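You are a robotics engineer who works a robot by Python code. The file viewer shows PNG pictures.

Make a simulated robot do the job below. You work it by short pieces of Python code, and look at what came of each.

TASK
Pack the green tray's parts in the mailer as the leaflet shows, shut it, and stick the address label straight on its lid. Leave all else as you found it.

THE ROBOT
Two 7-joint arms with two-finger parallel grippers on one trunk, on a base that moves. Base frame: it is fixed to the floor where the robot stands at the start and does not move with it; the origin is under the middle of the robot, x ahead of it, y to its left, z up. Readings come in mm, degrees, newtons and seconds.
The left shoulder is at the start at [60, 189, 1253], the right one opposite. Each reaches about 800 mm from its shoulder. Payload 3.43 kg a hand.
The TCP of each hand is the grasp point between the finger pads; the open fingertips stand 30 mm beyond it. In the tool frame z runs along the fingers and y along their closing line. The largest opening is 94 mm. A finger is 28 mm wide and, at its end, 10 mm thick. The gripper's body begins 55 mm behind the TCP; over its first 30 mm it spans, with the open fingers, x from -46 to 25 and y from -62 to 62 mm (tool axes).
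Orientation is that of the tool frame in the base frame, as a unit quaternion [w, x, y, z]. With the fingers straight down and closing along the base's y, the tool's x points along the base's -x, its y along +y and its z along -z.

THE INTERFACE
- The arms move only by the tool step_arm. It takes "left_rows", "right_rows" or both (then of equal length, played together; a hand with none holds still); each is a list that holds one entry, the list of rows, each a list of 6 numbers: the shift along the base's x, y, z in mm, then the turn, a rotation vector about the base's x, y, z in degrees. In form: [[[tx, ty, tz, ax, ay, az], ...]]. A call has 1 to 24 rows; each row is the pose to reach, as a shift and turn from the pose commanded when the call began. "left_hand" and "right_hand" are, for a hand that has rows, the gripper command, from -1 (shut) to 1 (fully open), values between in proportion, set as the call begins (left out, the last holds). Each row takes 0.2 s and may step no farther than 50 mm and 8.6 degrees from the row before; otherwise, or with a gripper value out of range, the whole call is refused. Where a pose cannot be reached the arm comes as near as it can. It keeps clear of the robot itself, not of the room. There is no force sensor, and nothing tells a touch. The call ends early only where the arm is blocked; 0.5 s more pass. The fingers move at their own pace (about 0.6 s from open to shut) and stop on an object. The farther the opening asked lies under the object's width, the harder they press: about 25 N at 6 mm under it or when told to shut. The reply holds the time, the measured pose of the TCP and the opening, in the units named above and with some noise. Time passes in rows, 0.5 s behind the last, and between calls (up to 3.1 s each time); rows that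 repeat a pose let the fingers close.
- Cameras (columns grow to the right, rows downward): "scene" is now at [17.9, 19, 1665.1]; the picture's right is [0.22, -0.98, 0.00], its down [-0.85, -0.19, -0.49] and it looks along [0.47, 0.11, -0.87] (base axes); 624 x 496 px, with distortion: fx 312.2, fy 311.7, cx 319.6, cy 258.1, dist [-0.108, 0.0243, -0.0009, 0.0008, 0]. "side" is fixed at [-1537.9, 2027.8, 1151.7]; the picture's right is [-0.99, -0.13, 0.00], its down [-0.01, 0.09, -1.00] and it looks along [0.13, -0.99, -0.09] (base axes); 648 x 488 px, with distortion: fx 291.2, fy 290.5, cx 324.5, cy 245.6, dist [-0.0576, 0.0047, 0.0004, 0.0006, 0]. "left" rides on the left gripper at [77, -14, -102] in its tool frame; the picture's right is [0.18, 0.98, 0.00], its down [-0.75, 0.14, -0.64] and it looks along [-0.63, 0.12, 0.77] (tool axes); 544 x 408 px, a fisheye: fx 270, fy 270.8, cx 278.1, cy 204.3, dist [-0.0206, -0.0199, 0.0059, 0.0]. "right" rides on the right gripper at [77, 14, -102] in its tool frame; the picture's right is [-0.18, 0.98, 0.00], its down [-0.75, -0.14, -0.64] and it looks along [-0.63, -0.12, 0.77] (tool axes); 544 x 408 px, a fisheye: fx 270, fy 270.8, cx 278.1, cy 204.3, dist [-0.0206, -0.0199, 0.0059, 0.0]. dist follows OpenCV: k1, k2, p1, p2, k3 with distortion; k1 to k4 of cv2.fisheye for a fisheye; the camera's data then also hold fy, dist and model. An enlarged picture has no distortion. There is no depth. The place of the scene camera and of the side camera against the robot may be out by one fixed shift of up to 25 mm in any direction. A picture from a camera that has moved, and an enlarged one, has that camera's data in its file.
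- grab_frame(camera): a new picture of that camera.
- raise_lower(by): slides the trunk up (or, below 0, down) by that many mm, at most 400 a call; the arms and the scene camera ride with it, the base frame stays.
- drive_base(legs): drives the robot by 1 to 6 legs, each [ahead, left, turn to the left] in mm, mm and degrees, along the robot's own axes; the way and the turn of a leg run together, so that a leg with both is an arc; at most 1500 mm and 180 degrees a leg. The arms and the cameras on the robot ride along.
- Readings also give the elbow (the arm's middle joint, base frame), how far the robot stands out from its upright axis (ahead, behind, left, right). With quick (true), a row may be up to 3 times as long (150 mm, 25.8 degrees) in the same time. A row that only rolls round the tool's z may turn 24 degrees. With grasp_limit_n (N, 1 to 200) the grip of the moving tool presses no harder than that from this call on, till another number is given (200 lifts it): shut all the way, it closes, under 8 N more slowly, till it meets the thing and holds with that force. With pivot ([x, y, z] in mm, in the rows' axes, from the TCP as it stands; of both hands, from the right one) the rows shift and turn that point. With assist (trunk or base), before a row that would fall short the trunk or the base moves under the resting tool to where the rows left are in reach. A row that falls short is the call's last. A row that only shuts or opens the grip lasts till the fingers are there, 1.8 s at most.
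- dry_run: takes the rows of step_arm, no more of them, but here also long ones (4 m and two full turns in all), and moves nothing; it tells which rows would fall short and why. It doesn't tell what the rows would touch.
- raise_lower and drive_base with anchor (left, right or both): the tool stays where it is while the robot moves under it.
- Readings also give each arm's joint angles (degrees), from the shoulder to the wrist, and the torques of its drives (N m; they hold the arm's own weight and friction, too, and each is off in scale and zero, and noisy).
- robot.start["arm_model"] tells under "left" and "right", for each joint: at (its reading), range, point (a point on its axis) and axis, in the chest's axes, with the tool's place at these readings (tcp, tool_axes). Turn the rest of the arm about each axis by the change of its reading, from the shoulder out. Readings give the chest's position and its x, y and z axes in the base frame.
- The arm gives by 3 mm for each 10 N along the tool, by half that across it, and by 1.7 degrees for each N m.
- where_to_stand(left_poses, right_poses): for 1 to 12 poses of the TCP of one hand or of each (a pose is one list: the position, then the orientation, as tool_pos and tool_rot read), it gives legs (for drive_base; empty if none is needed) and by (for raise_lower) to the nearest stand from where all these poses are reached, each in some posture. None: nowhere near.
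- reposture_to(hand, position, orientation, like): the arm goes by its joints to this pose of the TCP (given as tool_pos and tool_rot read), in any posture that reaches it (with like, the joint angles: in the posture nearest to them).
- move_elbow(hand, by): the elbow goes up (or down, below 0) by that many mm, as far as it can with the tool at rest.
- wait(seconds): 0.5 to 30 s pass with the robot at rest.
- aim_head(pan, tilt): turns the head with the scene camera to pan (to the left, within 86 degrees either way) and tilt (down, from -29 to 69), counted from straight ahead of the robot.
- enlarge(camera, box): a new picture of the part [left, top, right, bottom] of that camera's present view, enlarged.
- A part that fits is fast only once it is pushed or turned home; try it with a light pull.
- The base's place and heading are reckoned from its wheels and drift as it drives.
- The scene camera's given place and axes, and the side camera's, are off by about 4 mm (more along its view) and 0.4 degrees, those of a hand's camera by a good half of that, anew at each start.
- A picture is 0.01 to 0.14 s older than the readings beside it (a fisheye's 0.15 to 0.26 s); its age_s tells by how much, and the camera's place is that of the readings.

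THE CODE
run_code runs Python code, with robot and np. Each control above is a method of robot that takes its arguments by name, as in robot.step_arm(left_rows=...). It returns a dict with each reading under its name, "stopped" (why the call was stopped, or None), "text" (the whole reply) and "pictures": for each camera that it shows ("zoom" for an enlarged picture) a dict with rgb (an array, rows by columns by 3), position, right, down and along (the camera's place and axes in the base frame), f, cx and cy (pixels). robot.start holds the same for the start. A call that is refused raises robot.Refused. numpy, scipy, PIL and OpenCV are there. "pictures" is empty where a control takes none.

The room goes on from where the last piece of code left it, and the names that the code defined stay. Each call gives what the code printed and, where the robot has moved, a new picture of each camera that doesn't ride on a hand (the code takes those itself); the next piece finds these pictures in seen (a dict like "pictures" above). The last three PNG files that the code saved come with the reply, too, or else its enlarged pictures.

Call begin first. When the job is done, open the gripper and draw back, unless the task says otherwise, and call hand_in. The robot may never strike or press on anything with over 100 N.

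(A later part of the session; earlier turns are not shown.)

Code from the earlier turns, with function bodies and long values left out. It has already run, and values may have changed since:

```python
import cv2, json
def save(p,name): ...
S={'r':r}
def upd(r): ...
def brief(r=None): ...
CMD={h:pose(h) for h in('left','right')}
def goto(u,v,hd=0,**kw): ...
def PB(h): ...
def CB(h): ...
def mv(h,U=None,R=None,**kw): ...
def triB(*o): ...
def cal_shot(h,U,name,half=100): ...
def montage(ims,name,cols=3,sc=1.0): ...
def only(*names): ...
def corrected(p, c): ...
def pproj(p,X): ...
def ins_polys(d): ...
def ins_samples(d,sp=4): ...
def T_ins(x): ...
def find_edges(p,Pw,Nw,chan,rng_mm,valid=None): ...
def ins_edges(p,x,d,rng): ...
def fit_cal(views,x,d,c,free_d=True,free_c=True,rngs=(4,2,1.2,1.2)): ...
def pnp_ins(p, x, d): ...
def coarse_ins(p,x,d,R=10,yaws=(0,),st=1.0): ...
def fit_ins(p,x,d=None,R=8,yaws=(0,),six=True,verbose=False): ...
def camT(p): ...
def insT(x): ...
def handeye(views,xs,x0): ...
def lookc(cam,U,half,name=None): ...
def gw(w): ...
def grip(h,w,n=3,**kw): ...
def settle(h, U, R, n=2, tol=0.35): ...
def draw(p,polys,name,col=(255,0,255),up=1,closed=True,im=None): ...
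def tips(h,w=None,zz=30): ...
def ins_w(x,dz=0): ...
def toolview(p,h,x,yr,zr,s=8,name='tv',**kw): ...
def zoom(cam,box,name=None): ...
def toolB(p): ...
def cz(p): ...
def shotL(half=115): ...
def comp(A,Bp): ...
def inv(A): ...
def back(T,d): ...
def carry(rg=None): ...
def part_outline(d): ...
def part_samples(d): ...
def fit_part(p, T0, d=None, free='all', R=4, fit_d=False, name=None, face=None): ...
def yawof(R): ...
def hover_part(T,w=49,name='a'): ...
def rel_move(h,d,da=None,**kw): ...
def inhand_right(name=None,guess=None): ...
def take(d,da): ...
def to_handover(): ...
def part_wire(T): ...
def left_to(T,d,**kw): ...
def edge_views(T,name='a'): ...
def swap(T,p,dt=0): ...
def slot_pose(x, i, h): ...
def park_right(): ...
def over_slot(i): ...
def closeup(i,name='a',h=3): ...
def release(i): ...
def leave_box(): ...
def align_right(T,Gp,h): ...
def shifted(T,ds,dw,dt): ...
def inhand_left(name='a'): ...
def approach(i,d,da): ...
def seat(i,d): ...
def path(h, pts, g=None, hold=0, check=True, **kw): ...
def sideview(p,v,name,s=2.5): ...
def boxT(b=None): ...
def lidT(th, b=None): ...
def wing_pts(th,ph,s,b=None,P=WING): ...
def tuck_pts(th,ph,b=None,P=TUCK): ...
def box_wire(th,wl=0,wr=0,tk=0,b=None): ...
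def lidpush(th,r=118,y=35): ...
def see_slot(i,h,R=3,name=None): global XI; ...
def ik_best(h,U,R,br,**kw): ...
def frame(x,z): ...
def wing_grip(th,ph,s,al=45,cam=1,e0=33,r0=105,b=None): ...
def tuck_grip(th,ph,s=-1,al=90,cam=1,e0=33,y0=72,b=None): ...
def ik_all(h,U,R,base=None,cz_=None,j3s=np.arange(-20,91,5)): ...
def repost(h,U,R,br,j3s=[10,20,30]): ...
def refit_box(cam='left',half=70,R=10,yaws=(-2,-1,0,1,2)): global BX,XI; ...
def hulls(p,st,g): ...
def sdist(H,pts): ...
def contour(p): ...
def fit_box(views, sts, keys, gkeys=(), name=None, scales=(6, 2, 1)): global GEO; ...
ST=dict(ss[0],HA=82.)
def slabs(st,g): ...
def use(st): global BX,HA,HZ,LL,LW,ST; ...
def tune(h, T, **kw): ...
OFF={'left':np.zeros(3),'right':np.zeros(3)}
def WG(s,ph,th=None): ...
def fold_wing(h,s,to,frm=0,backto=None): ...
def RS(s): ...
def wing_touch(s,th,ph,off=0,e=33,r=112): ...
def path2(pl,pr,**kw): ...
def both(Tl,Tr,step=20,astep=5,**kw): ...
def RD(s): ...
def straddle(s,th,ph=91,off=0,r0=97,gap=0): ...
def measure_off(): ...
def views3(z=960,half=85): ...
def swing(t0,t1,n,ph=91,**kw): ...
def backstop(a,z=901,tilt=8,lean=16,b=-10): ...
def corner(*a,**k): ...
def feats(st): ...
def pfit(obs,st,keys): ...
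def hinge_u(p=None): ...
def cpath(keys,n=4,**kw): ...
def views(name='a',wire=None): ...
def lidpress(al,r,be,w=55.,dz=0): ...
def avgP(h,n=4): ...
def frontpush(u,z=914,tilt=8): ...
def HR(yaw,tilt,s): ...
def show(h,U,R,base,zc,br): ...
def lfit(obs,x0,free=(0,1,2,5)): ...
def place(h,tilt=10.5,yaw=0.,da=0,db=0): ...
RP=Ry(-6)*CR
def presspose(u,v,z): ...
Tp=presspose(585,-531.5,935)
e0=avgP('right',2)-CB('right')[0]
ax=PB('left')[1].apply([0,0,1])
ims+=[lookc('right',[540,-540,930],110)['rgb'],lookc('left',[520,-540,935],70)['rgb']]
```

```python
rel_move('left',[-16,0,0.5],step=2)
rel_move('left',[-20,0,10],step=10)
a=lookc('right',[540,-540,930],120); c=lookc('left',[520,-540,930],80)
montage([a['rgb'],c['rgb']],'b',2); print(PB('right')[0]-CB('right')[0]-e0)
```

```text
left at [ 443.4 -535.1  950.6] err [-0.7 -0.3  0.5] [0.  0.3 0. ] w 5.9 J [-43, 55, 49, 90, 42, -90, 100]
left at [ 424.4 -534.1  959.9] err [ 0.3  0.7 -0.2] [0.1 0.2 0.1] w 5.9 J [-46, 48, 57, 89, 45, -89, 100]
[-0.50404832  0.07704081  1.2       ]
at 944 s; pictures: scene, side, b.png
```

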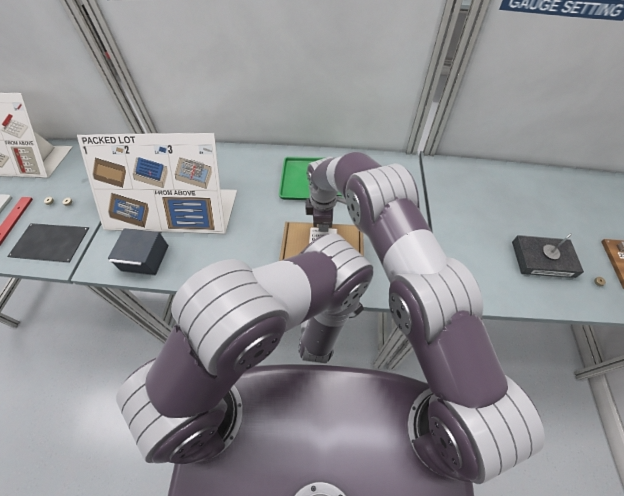

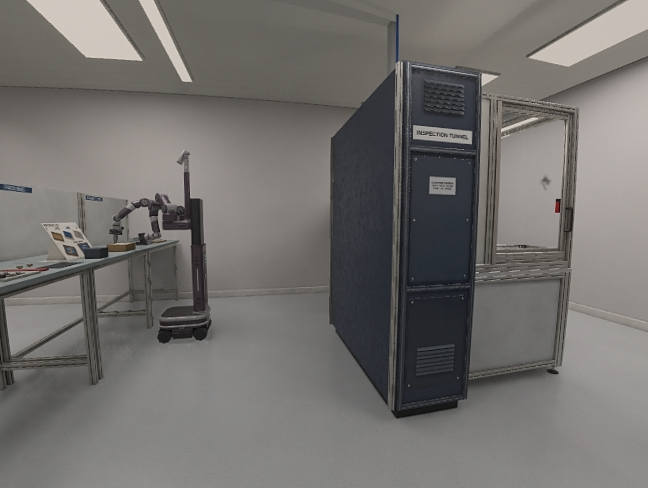

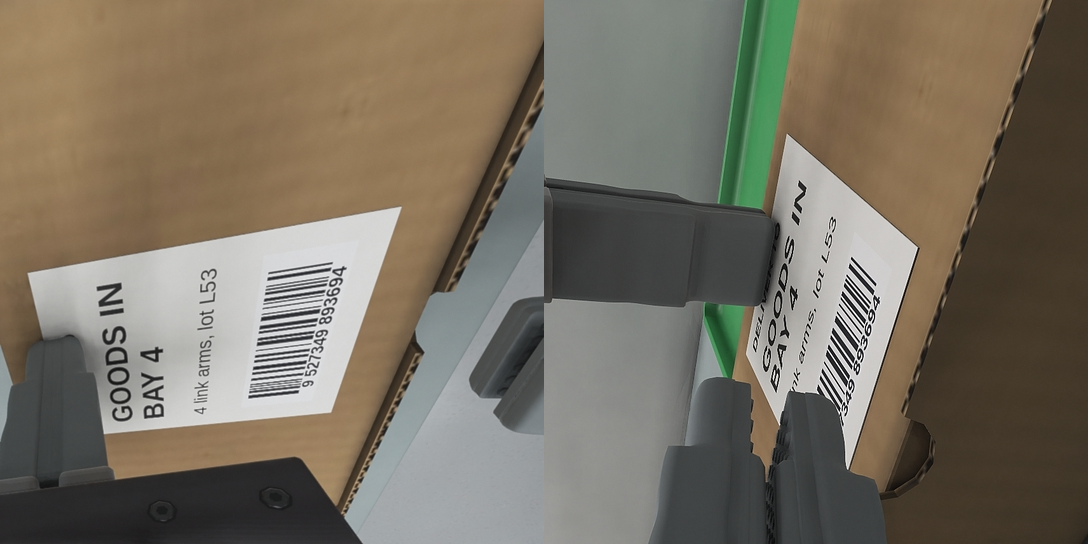

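```python
rel_move('left',[-5,45,5],step=15)
def pressdown(n,d=1.5,lim=2.4):
    e=None
    for k in range(n):
        r=upd(robot.step_arm(right_rows=[[[0,0,-d,0,0,0]]*2])); CMD['right']=(CMD['right'][0]+[0,0,-d],CMD['right'][1])
        P=PB('right')[0]; e=(P-CB('right')[0]-e0)[2]; print('  tip z',round(P[2]-29.4,1),'give',round(e,1),'tq',np.round(r['right_joint torques'],1) if 'right_joint torques' in r else '')
        if e>lim: break
    return e
print([k for k in S['r'] if 'right' in k])
pressdown(4)
upd(robot.wait(seconds=1.5))
a=lookc('right',[540,-540,930],120); c=lookc('left',[520,-540,930],80)
montage([a['rgb'],c['rgb']],'b',2)
```

```text
left at [ 419.2 -489.2  965. ] err [ 0.   0.6 -0.1] [-0.1  0.2 -0. ] w 5.9 J [-38, 46, 61, 93, 38, -95, 102]
['right_tool_pos', 'right_tool_rot', 'right_gripper_width', 'right_joint angles', 'right_joint torques', 'right_elbow']
  tip z 925.6 give -0.4 tq [  1.1 -10.8 -11.4  -4.3  -0.2  -0.5  -0. ]
  tip z 925.3 give 0.8 tq [  0.8  -9.9 -11.2  -3.9  -0.2  -0.3  -0. ]
  tip z 925.2 give 2.2 tq [  0.8  -9.1 -10.5  -3.7  -0.1  -0.4  -0. ]
  tip z 926.9 give 5.4 tq [ 0.6 -7.6 -9.  -3.2 -0.1 -1.  -0.1]
at 949 s; pictures: scene, side, b.png
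```

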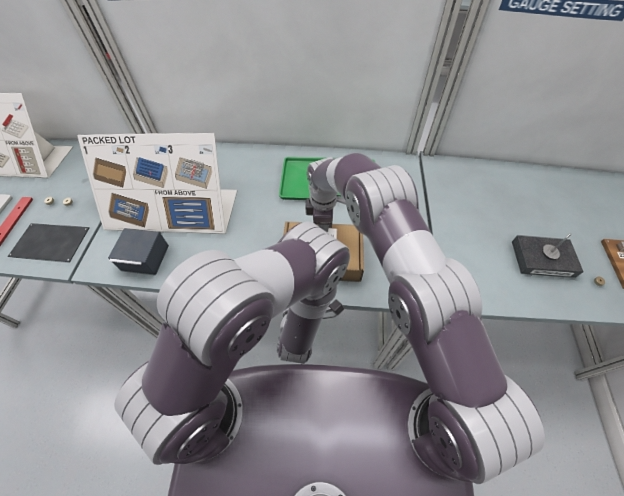

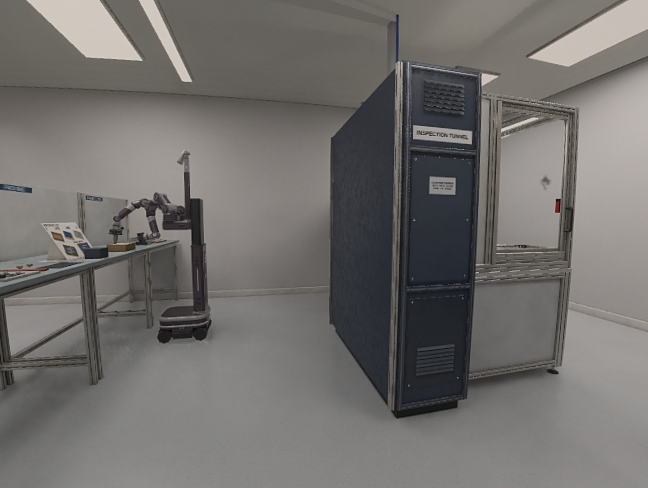

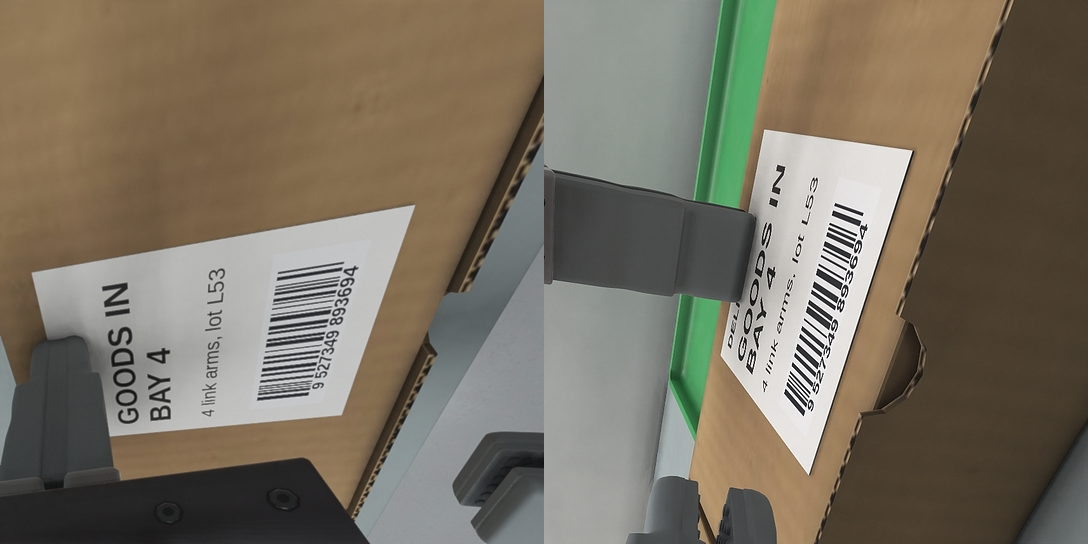

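```python
ims=[]
for u in (537,495):
    rel_move('right',[0,0,16],step=8)
    Tp=presspose(u,-531.5,936); mv('right',Tp[0],RP,step=15); Tp=presspose(u,-531.5,927); tune('right',Tp,step=5)
    e0=avgP('right',2)-CB('right')[0]; print('free tq',np.round(S['r']['right_joint torques'],1))
    pressdown(7,lim=2.8); upd(robot.wait(seconds=2))
    ims+=[lookc('right',[510,-560,925],120)['rgb'],lookc('left',[500,-540,925],80)['rgb']]
rel_move('right',[0,0,20],step=5)
montage(ims,'b',2)
```

```text
right at [ 583.8 -532.2  968.8] err [-0.1 -0.3  2. ] [-0.2 -0.3 -0.1] w 0.0 J [-23, 71, -2, 61, -4, 45, -64]
right at [ 532.7 -532.3  966.1] err [-1.2 -0.8  0.8] [-0.2 -0.3 -0.1] w 0.0 J [-26, 60, 3, 77, -5, 34, -60]
right at [ 535.6 -529.8  954.4] err [ 0.4  0.9 -1.2] [-0.1 -0.2 -0. ] w 0.0 J [-26, 62, 4, 75, -5, 34, -60]
free tq [  0.8 -10.6 -11.6  -3.6  -0.2  -0.2  -0. ]
  tip z 925.4 give 1.9 tq [  0.7  -9.3 -10.7  -3.6  -0.2  -0.2  -0. ]
  tip z 925.2 give 3.2 tq [ 0.8 -8.1 -9.5 -3.  -0.1 -0.2 -0.1]
right at [ 535.  -529.7  967.7] err [-0.2  1.  -0.9] [-0.2 -0.3 -0.1] w 0.0 J [-26, 60, 3, 76, -5, 35, -60]
right at [ 491.8 -530.6  965.4] err [-0.1  0.9  0.1] [-0.1 -0.4 -0. ] w 0.0 J [-28, 53, 8, 86, -7, 27, -56]
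right at [ 490.9 -531.6  956.5] err [-1.2  0.8  0.2] [-0.2 -0.1 -0.2] w 0.0 J [-28, 54, 8, 86, -7, 26, -56]
free tq [  0.9  -9.7 -11.   -3.2  -0.2  -0.2   0. ]
  tip z 925.2 give -0.5 tq [  0.7  -9.7 -10.9  -3.2  -0.2  -0.3   0. ]
  tip z 923.7 give -0.5 tq [  0.9  -9.  -10.3  -3.1  -0.2  -0.2  -0. ]
  tip z 923.4 give 0.7 tq [ 0.6 -7.9 -9.5 -3.1 -0.1 -0.2 -0. ]
  tip z 923.3 give 2.1 tq [ 0.6 -7.4 -8.7 -2.7 -0.1 -0.3 -0. ]
  tip z 923.4 give 3.7 tq [ 1.2 -5.7 -6.9 -2.  -0.2 -0.5 -0.1]
right at [ 491.4 -534.2  969.5] err [-0.6 -1.8  0.7] [ 0.1 -0.3 -0.2] w 0.0 J [-28, 53, 8, 87, -6, 28, -56]
at 965 s; pictures: scene, side, b.png
```

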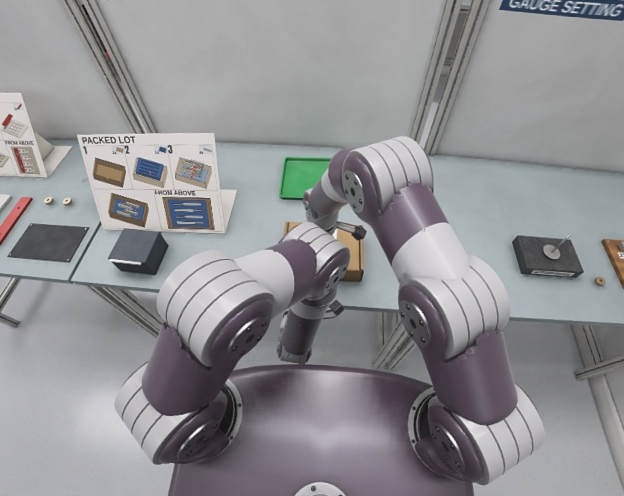

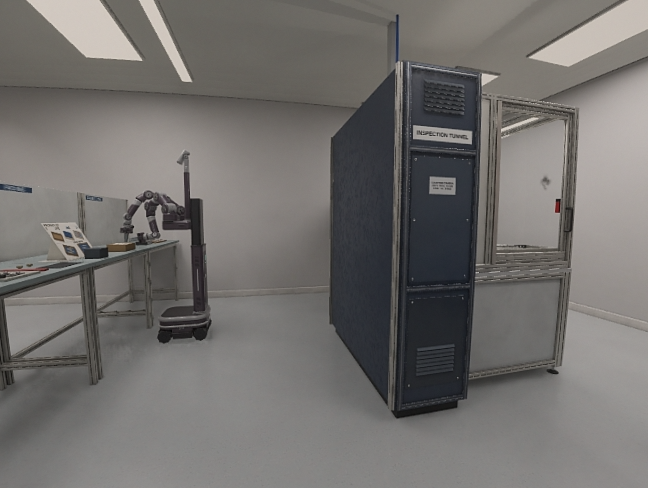

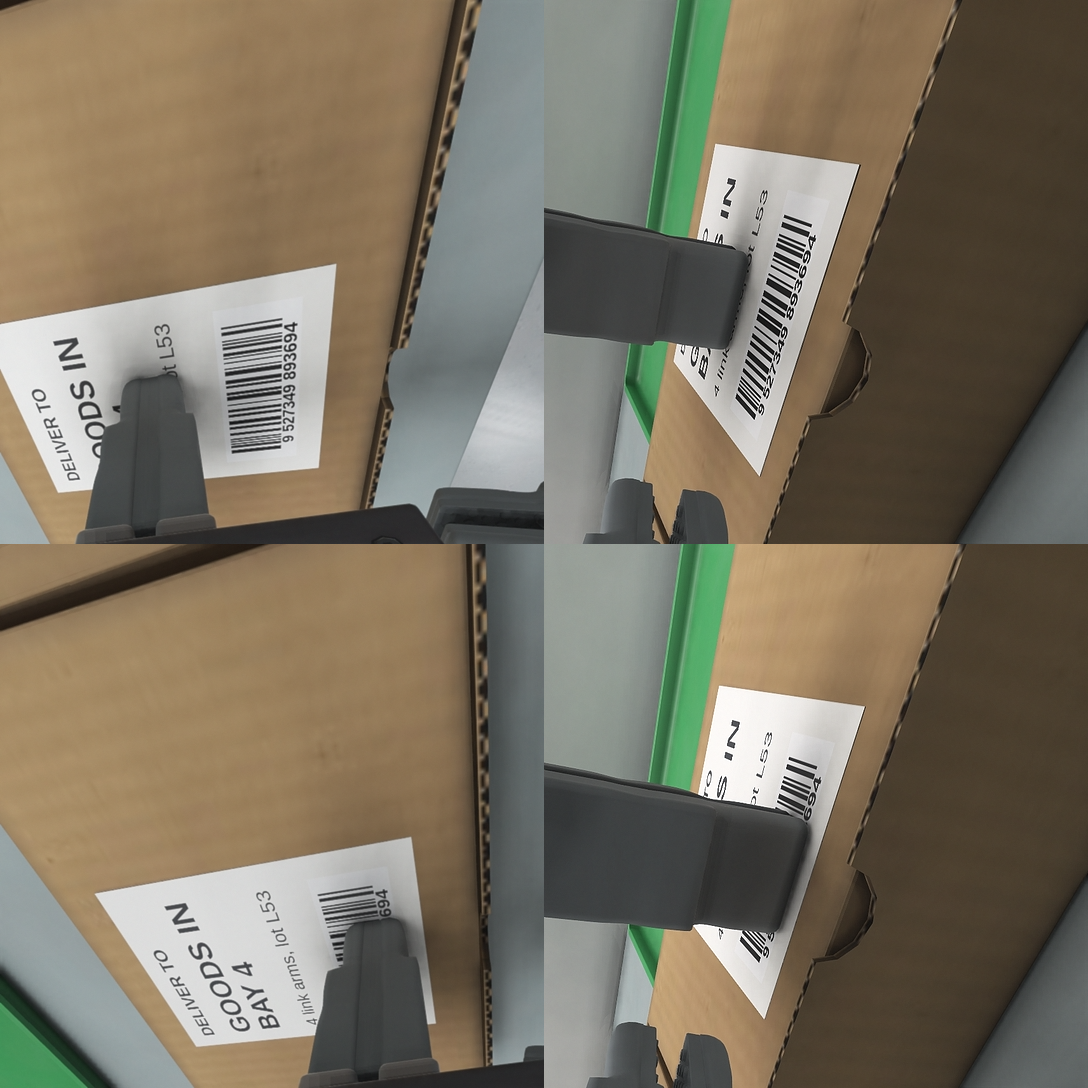

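```python
rel_move('left',[-10,60,30],step=20); rel_move('left',[10,70,30],step=25)
for u,v in ((495,-555),(495,-507),(576,-507),(576,-555)):
    z0=923.4+(u-495)/90*2.0
    Tp=presspose(u,v,z0+13); mv('right',Tp[0]+OFF['right'],RP,step=20); Tp=presspose(u,v,z0+2); tune('right',Tp,step=5)
    e0=avgP('right',1)-CB('right')[0]
    pressdown(4,d=1.6,lim=2.4); upd(robot.wait(seconds=1))
    rel_move('right',[0,0,17],step=8)
b=lookc('scene',[532,-531,925],42); a=lookc('right',[535,-545,925],120)
montage([b['rgb'],a['rgb']],'b',2)
```

```text
left at [ 408.9 -429.2  994.6] err [-0.3  0.6 -0.5] [-0.1  0.2 -0. ] w 5.9 J [-23, 38, 66, 102, 23, -104, 100]
left at [ 421.3 -359.5 1023.4] err [ 2.1  0.3 -1.7] [-0.1  0.2 -0. ] w 5.9 J [3, 32, 64, 109, -3, -104, 89]
right at [ 490.1 -556.4  966.8] err [-2.  -0.5  1.1] [ 0.1 -0.3 -0.2] w 0.0 J [-25, 51, 9, 89, -6, 25, -59]
right at [ 493.3 -555.1  951.6] err [-0.6 -0.6 -2. ] [-0.1  0.  -0. ] w 0.0 J [-25, 53, 9, 87, -7, 24, -59]
  tip z 921.9 give 1.2 tq [ 0.4 -7.9 -9.6 -3.1 -0.2 -0.3 -0. ]
  tip z 921.8 give 2.7 tq [ 0.1 -7.3 -8.8 -2.6 -0.  -0.5 -0.1]
right at [ 492.2 -554.   966.6] err [-1.7  0.6 -0.8] [-0.1 -0.2 -0.2] w 0.0 J [-25, 52, 9, 88, -6, 26, -59]
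right at [ 493.3 -506.2  963.5] err [-0.6  0.3 -1.1] [-0.2 -0.  -0. ] w 0.0 J [-30, 56, 7, 82, -7, 30, -54]
right at [ 491.5 -507.   955. ] err [-1.   0.3 -0.9] [-0.  -0.2 -0. ] w 0.0 J [-30, 56, 8, 82, -7, 29, -54]
  tip z 924.7 give 0.7 tq [  0.9  -9.9 -11.2  -3.5  -0.2  -0.3  -0. ]
  tip z 923.8 give 1.4 tq [  0.9  -9.  -10.5  -3.1  -0.1  -0.1  -0. ]
  tip z 923.6 give 2.8 tq [ 1.  -8.4 -9.6 -2.8 -0.2 -0.2 -0. ]
right at [ 492.2 -505.7  967.3] err [-0.3  1.6 -0.8] [-0.  -0.2 -0. ] w 0.0 J [-31, 55, 7, 82, -6, 30, -54]
right at [ 571.8 -505.7  968.7] err [-1.7  1.6  0. ] [-0.1 -0.1 -0. ] w 0.0 J [-26, 70, -1, 60, -4, 46, -61]
right at [ 574.3 -507.   956.7] err [-0.3  1.6  0.2] [-0.1 -0.1 -0. ] w 0.0 J [-26, 72, 0, 58, -4, 45, -61]
  tip z 927.0 give 1.2 tq [  1.1 -10.  -11.4  -4.   -0.2  -0.2  -0.1]
  tip z 926.8 give 2.6 tq [  1.1  -9.1 -10.5  -3.6  -0.2  -0.4  -0.1]
right at [ 573.6 -507.6  970. ] err [-1.   1.  -0.3] [-0.1 -0.1 -0. ] w 0.0 J [-26, 69, 0, 60, -4, 46, -61]
right at [ 573.9 -556.2  967.1] err [-0.7  0.4 -0.4] [ 0. -0. -0.] w 0.0 J [-21, 65, 3, 66, -4, 40, -66]
right at [ 572.6 -553.6  956.1] err [-1.1  1.8 -0.8] [-0.  -0.2  0.1] w 0.0 J [-22, 66, 3, 66, -4, 40, -66]
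  tip z 926.5 give 1.2 tq [  1.4 -10.1 -11.4  -4.   -0.2  -0.1  -0.1]
  tip z 926.3 give 2.6 tq [  1.4  -9.3 -10.6  -3.5  -0.2  -0.1  -0. ]
right at [ 572.3 -554.2  971.1] err [-1.4  1.2  0.4] [-0.1 -0.2 -0. ] w 0.0 J [-21, 64, 3, 67, -4, 40, -66]
at 990 s; pictures: scene, side, b.png
```

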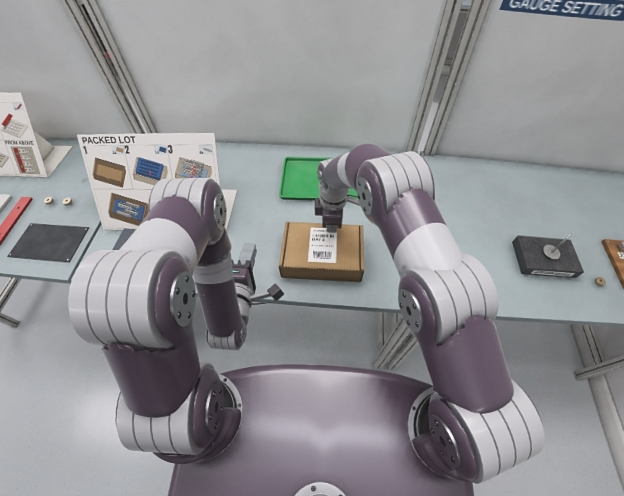

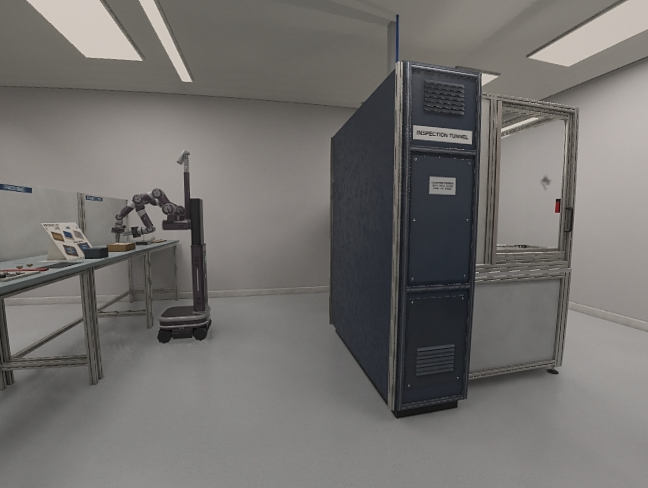

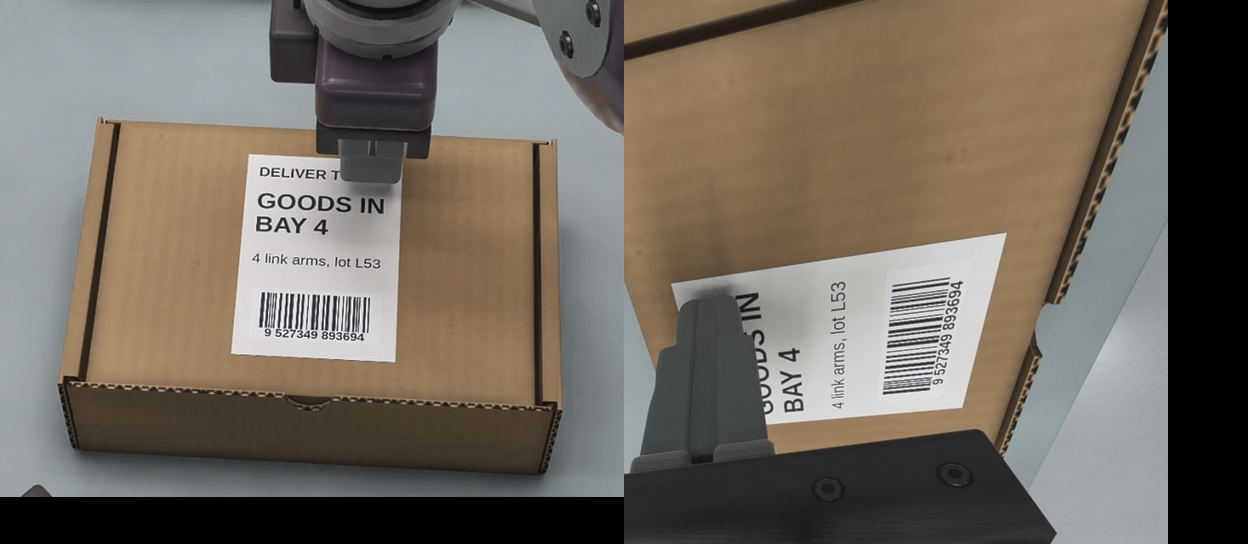

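```python
def labpos():
    p=lookc('scene',[532,-531,925],42); im=p['rgb'].astype(float)
    m=(im.min(2)>175).astype(np.uint8); m[:250]=0
    cs,_=cv2.findContours(m,cv2.RETR_EXTERNAL,cv2.CHAIN_APPROX_NONE); c=max(cs,key=cv2.contourArea)[:,0]
    nl=c[np.argmax(c[:,1]-c[:,0])]; nr=c[np.argmax(c[:,1]+c[:,0])]
    f=(im[...,0]-im[...,2])/(im.sum(2)/3+15); row=np.where(f[330]>0.2)[0]
    return p,nl,nr,row[0],row[-1]
p0,*o=labpos(); print(o)
Tp=presspose(537,-531.5,938); mv('right',Tp[0]+OFF['right'],RP,step=20); tune('right',presspose(537,-531.5,927),step=5)
e0=avgP('right',1)-CB('right')[0]; pressdown(4,d=1.2,lim=1.2)
rel_move('right',[0,-7,0],step=1)
rel_move('right',[0,0,18],step=6)
mv('right',[560,-690,1050],RP,g=1,step=25)
p1,*o=labpos(); print(o)
montage([p0['rgb'],p1['rgb']],'b',2)
```

```text
[array([231, 352], dtype=int32), array([394, 361], dtype=int32), np.int64(66), np.int64(559)]
right at [ 533.9 -529.8  967.4] err [-0.7  2.1 -0.3] [-0.3 -0.2  0.1] w 0.0 J [-26, 60, 6, 74, -5, 34, -60]
right at [ 533.7 -533.8  955.4] err [-0.9 -0.2 -1.3] [-0.2 -0.1 -0.2] w 0.0 J [-25, 62, 6, 74, -5, 33, -60]
  tip z 926.1 give 1.1 tq [  0.8 -10.6 -11.6  -3.6  -0.2  -0.3  -0. ]
  tip z 925.8 give 2.0 tq [  0.2  -9.8 -11.4  -3.7  -0.1  -0.3  -0. ]
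right at [ 534.9 -539.4  953.8] err [ 0.2  1.3 -0.5] [ 0.1 -0.1 -0. ] w 0.0 J [-25, 61, 6, 74, -5, 32, -61]
right at [ 533.4 -539.8  973.9] err [-1.2  0.8  1.6] [-0.2 -0.1 -0. ] w 0.0 J [-25, 59, 6, 76, -5, 34, -61]
right at [ 558.6 -690.3 1049.7] err [-1.4 -0.3 -0.3] [ 0.  -0.3 -0. ] w 93.8 J [-7, 46, 6, 84, -1, 38, -82]
[array([232, 352], dtype=int32), array([393, 360], dtype=int32), np.int64(68), np.int64(558)]
at 998 s; pictures: scene, side, b.png
```

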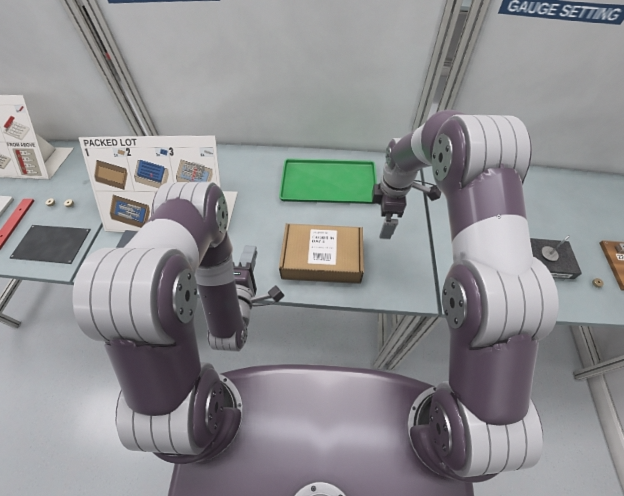

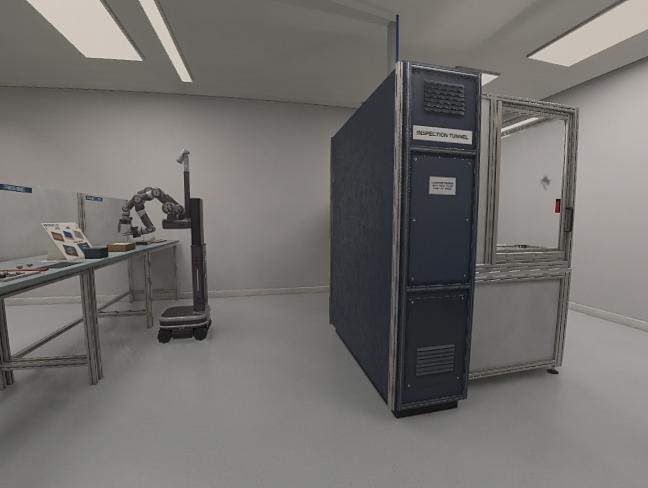

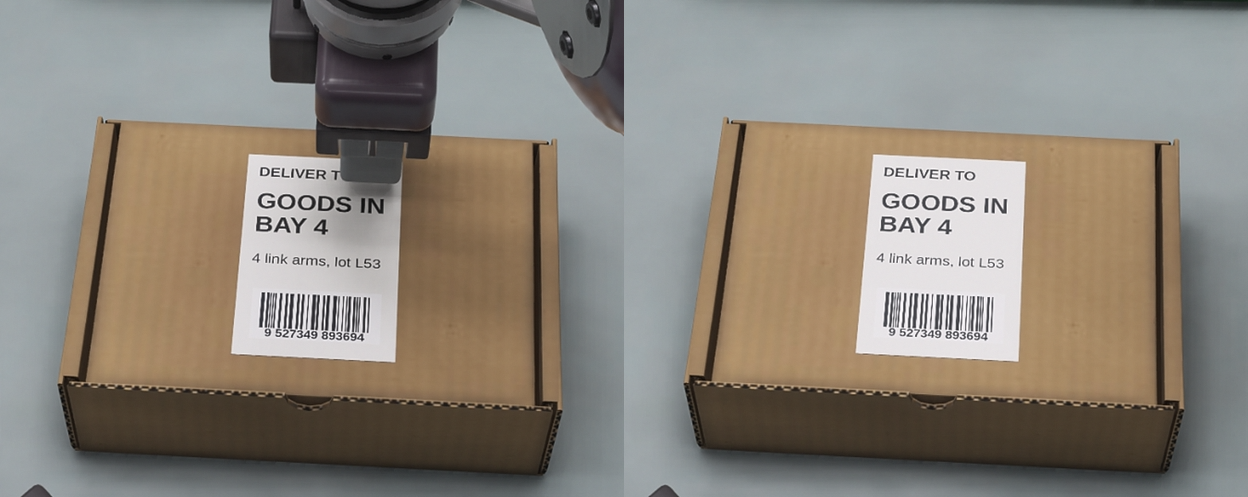

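```python
grip('left',94)
goto(-190,-500)
upd(robot.aim_head(pan=5,tilt=50))
upd(robot.wait(seconds=20))
b=lookc('scene',[532,-531,915],36)
for n,(x,y,z) in {}.items(): pass
full=robot.grab_frame(camera='scene')['pictures']['scene']
d=lookc('scene',[600,-300,900],170)
montage([b['rgb'],d['rgb'],robot.start['pictures']['scene']['rgb'],full['rgb']],'b',2)
s7,_=fit_box([(b,0)],[ST],['u','v','yaw']); brief()
```

```text
left width 93.7 None
base [-190.6 -501.5    0.3] stopped None out [616.0, 262.0, 258.0, 261.0]
{'u': 528.2, 'v': -534.8, 'yaw': -0.3, 'th': -91.3, 'wl': 89.0, 'wr': 89.0, 'tk': 88.0, 'HA': 75.0}
med px 0.81 {}
left [ 316.9 -206.  1024.5] z [ 0.923  0.341 -0.179] y [-0.168 -0.061 -0.984] w 93.7 J [3.2, 33.8, 64.9, 106.7, -3.1, -105.1, 88.6]
right [ 559.8 -470.  1049.6] z [ 0.101  0.036 -0.994] y [-0.935 -0.339 -0.108] w 93.8 J [-6.6, 46.4, 6.1, 83.7, -1.1, 37.6, -82.3]
stopped None t 1022.8 base [-7.5, -536.4, 20.3] chest [-5.2, -535.6, 1247.2]
at 1023 s; pictures: scene, side, b.png
```

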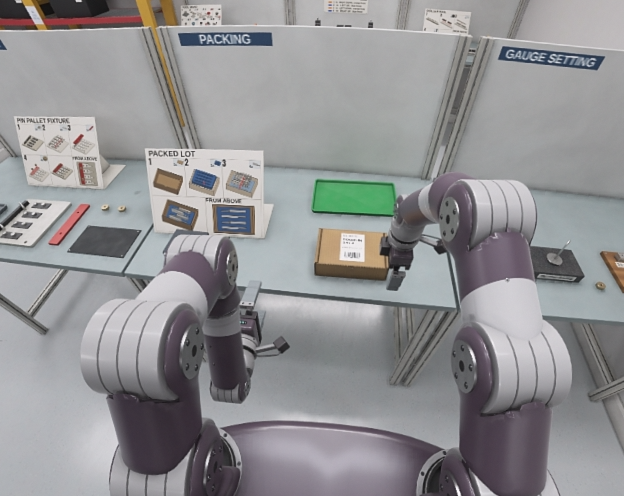

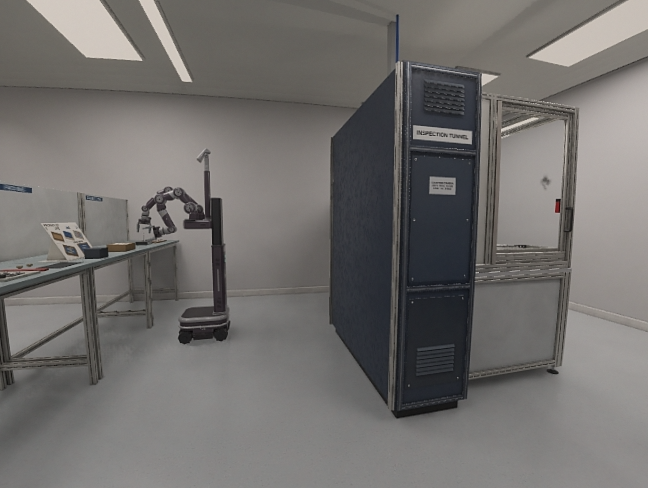

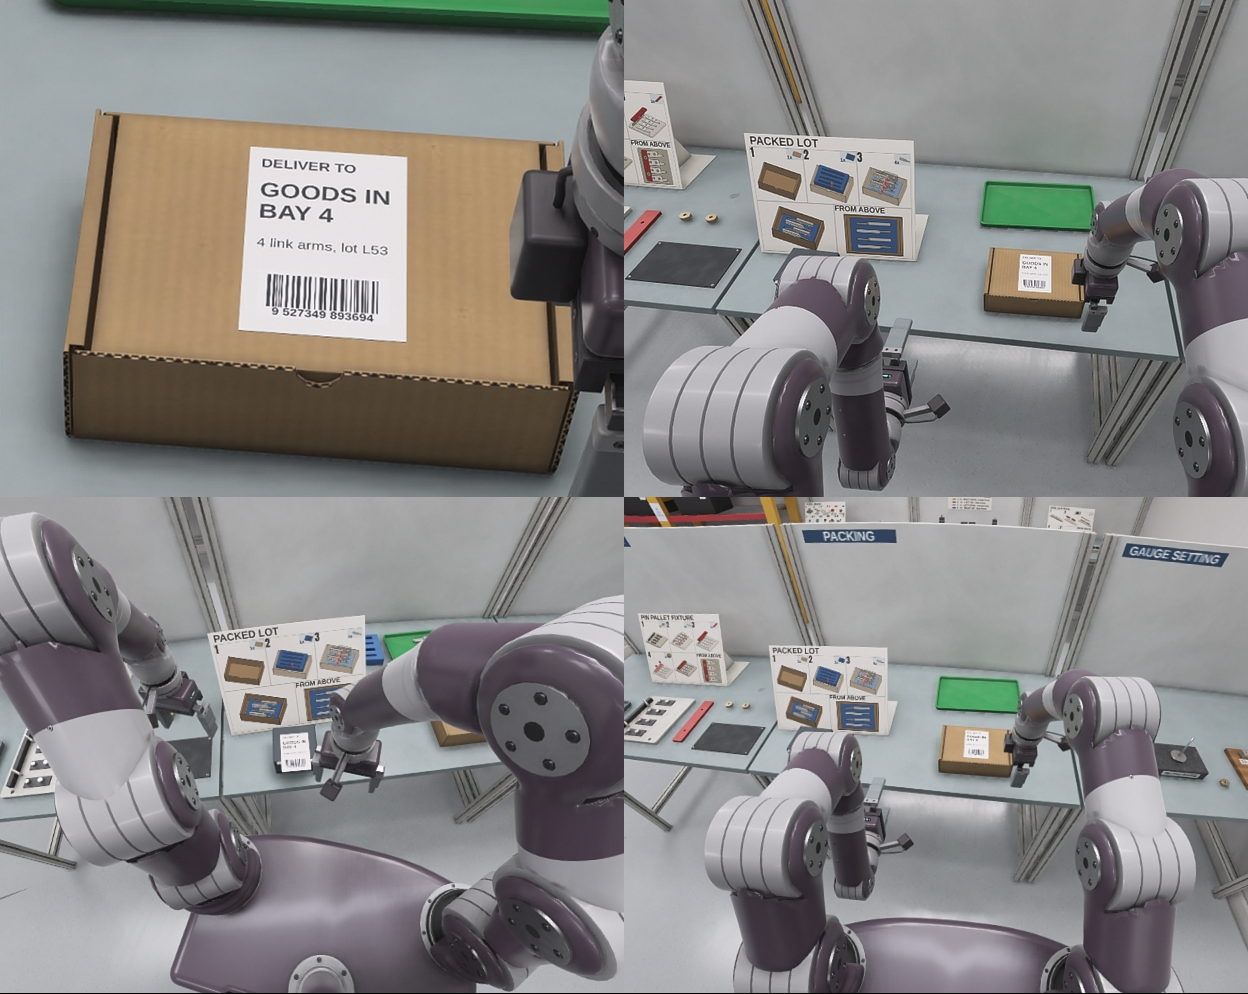

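```python
rel_move('right',[-30,-50,30],step=25)
goto(-300,-500)
b=lookc('scene',[500,-280,900],140); save(b,'b.png')
```

```text
right at [ 334.8 -683.8 1080.4] err [ 1.3 -1.5  0.3] [0.1 0.1 0.1] w 93.8 J [-1, 37, 8, 93, 0, 36, -89]
base [-304.4 -497.2    0.3] stopped None out [591.0, 263.0, 258.0, 288.0]
at 1025 s; pictures: scene, side, b.png
```

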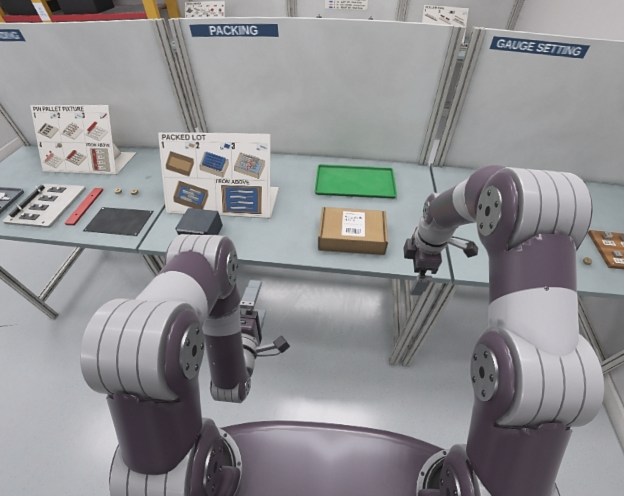

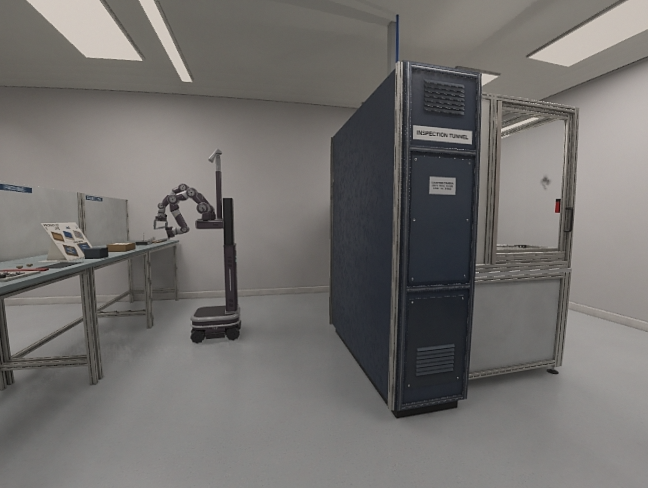

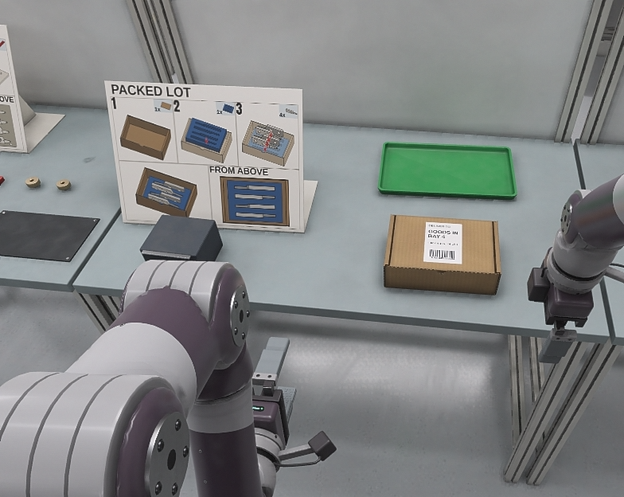

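Request:
hand_in()

```text
Handed in.
```

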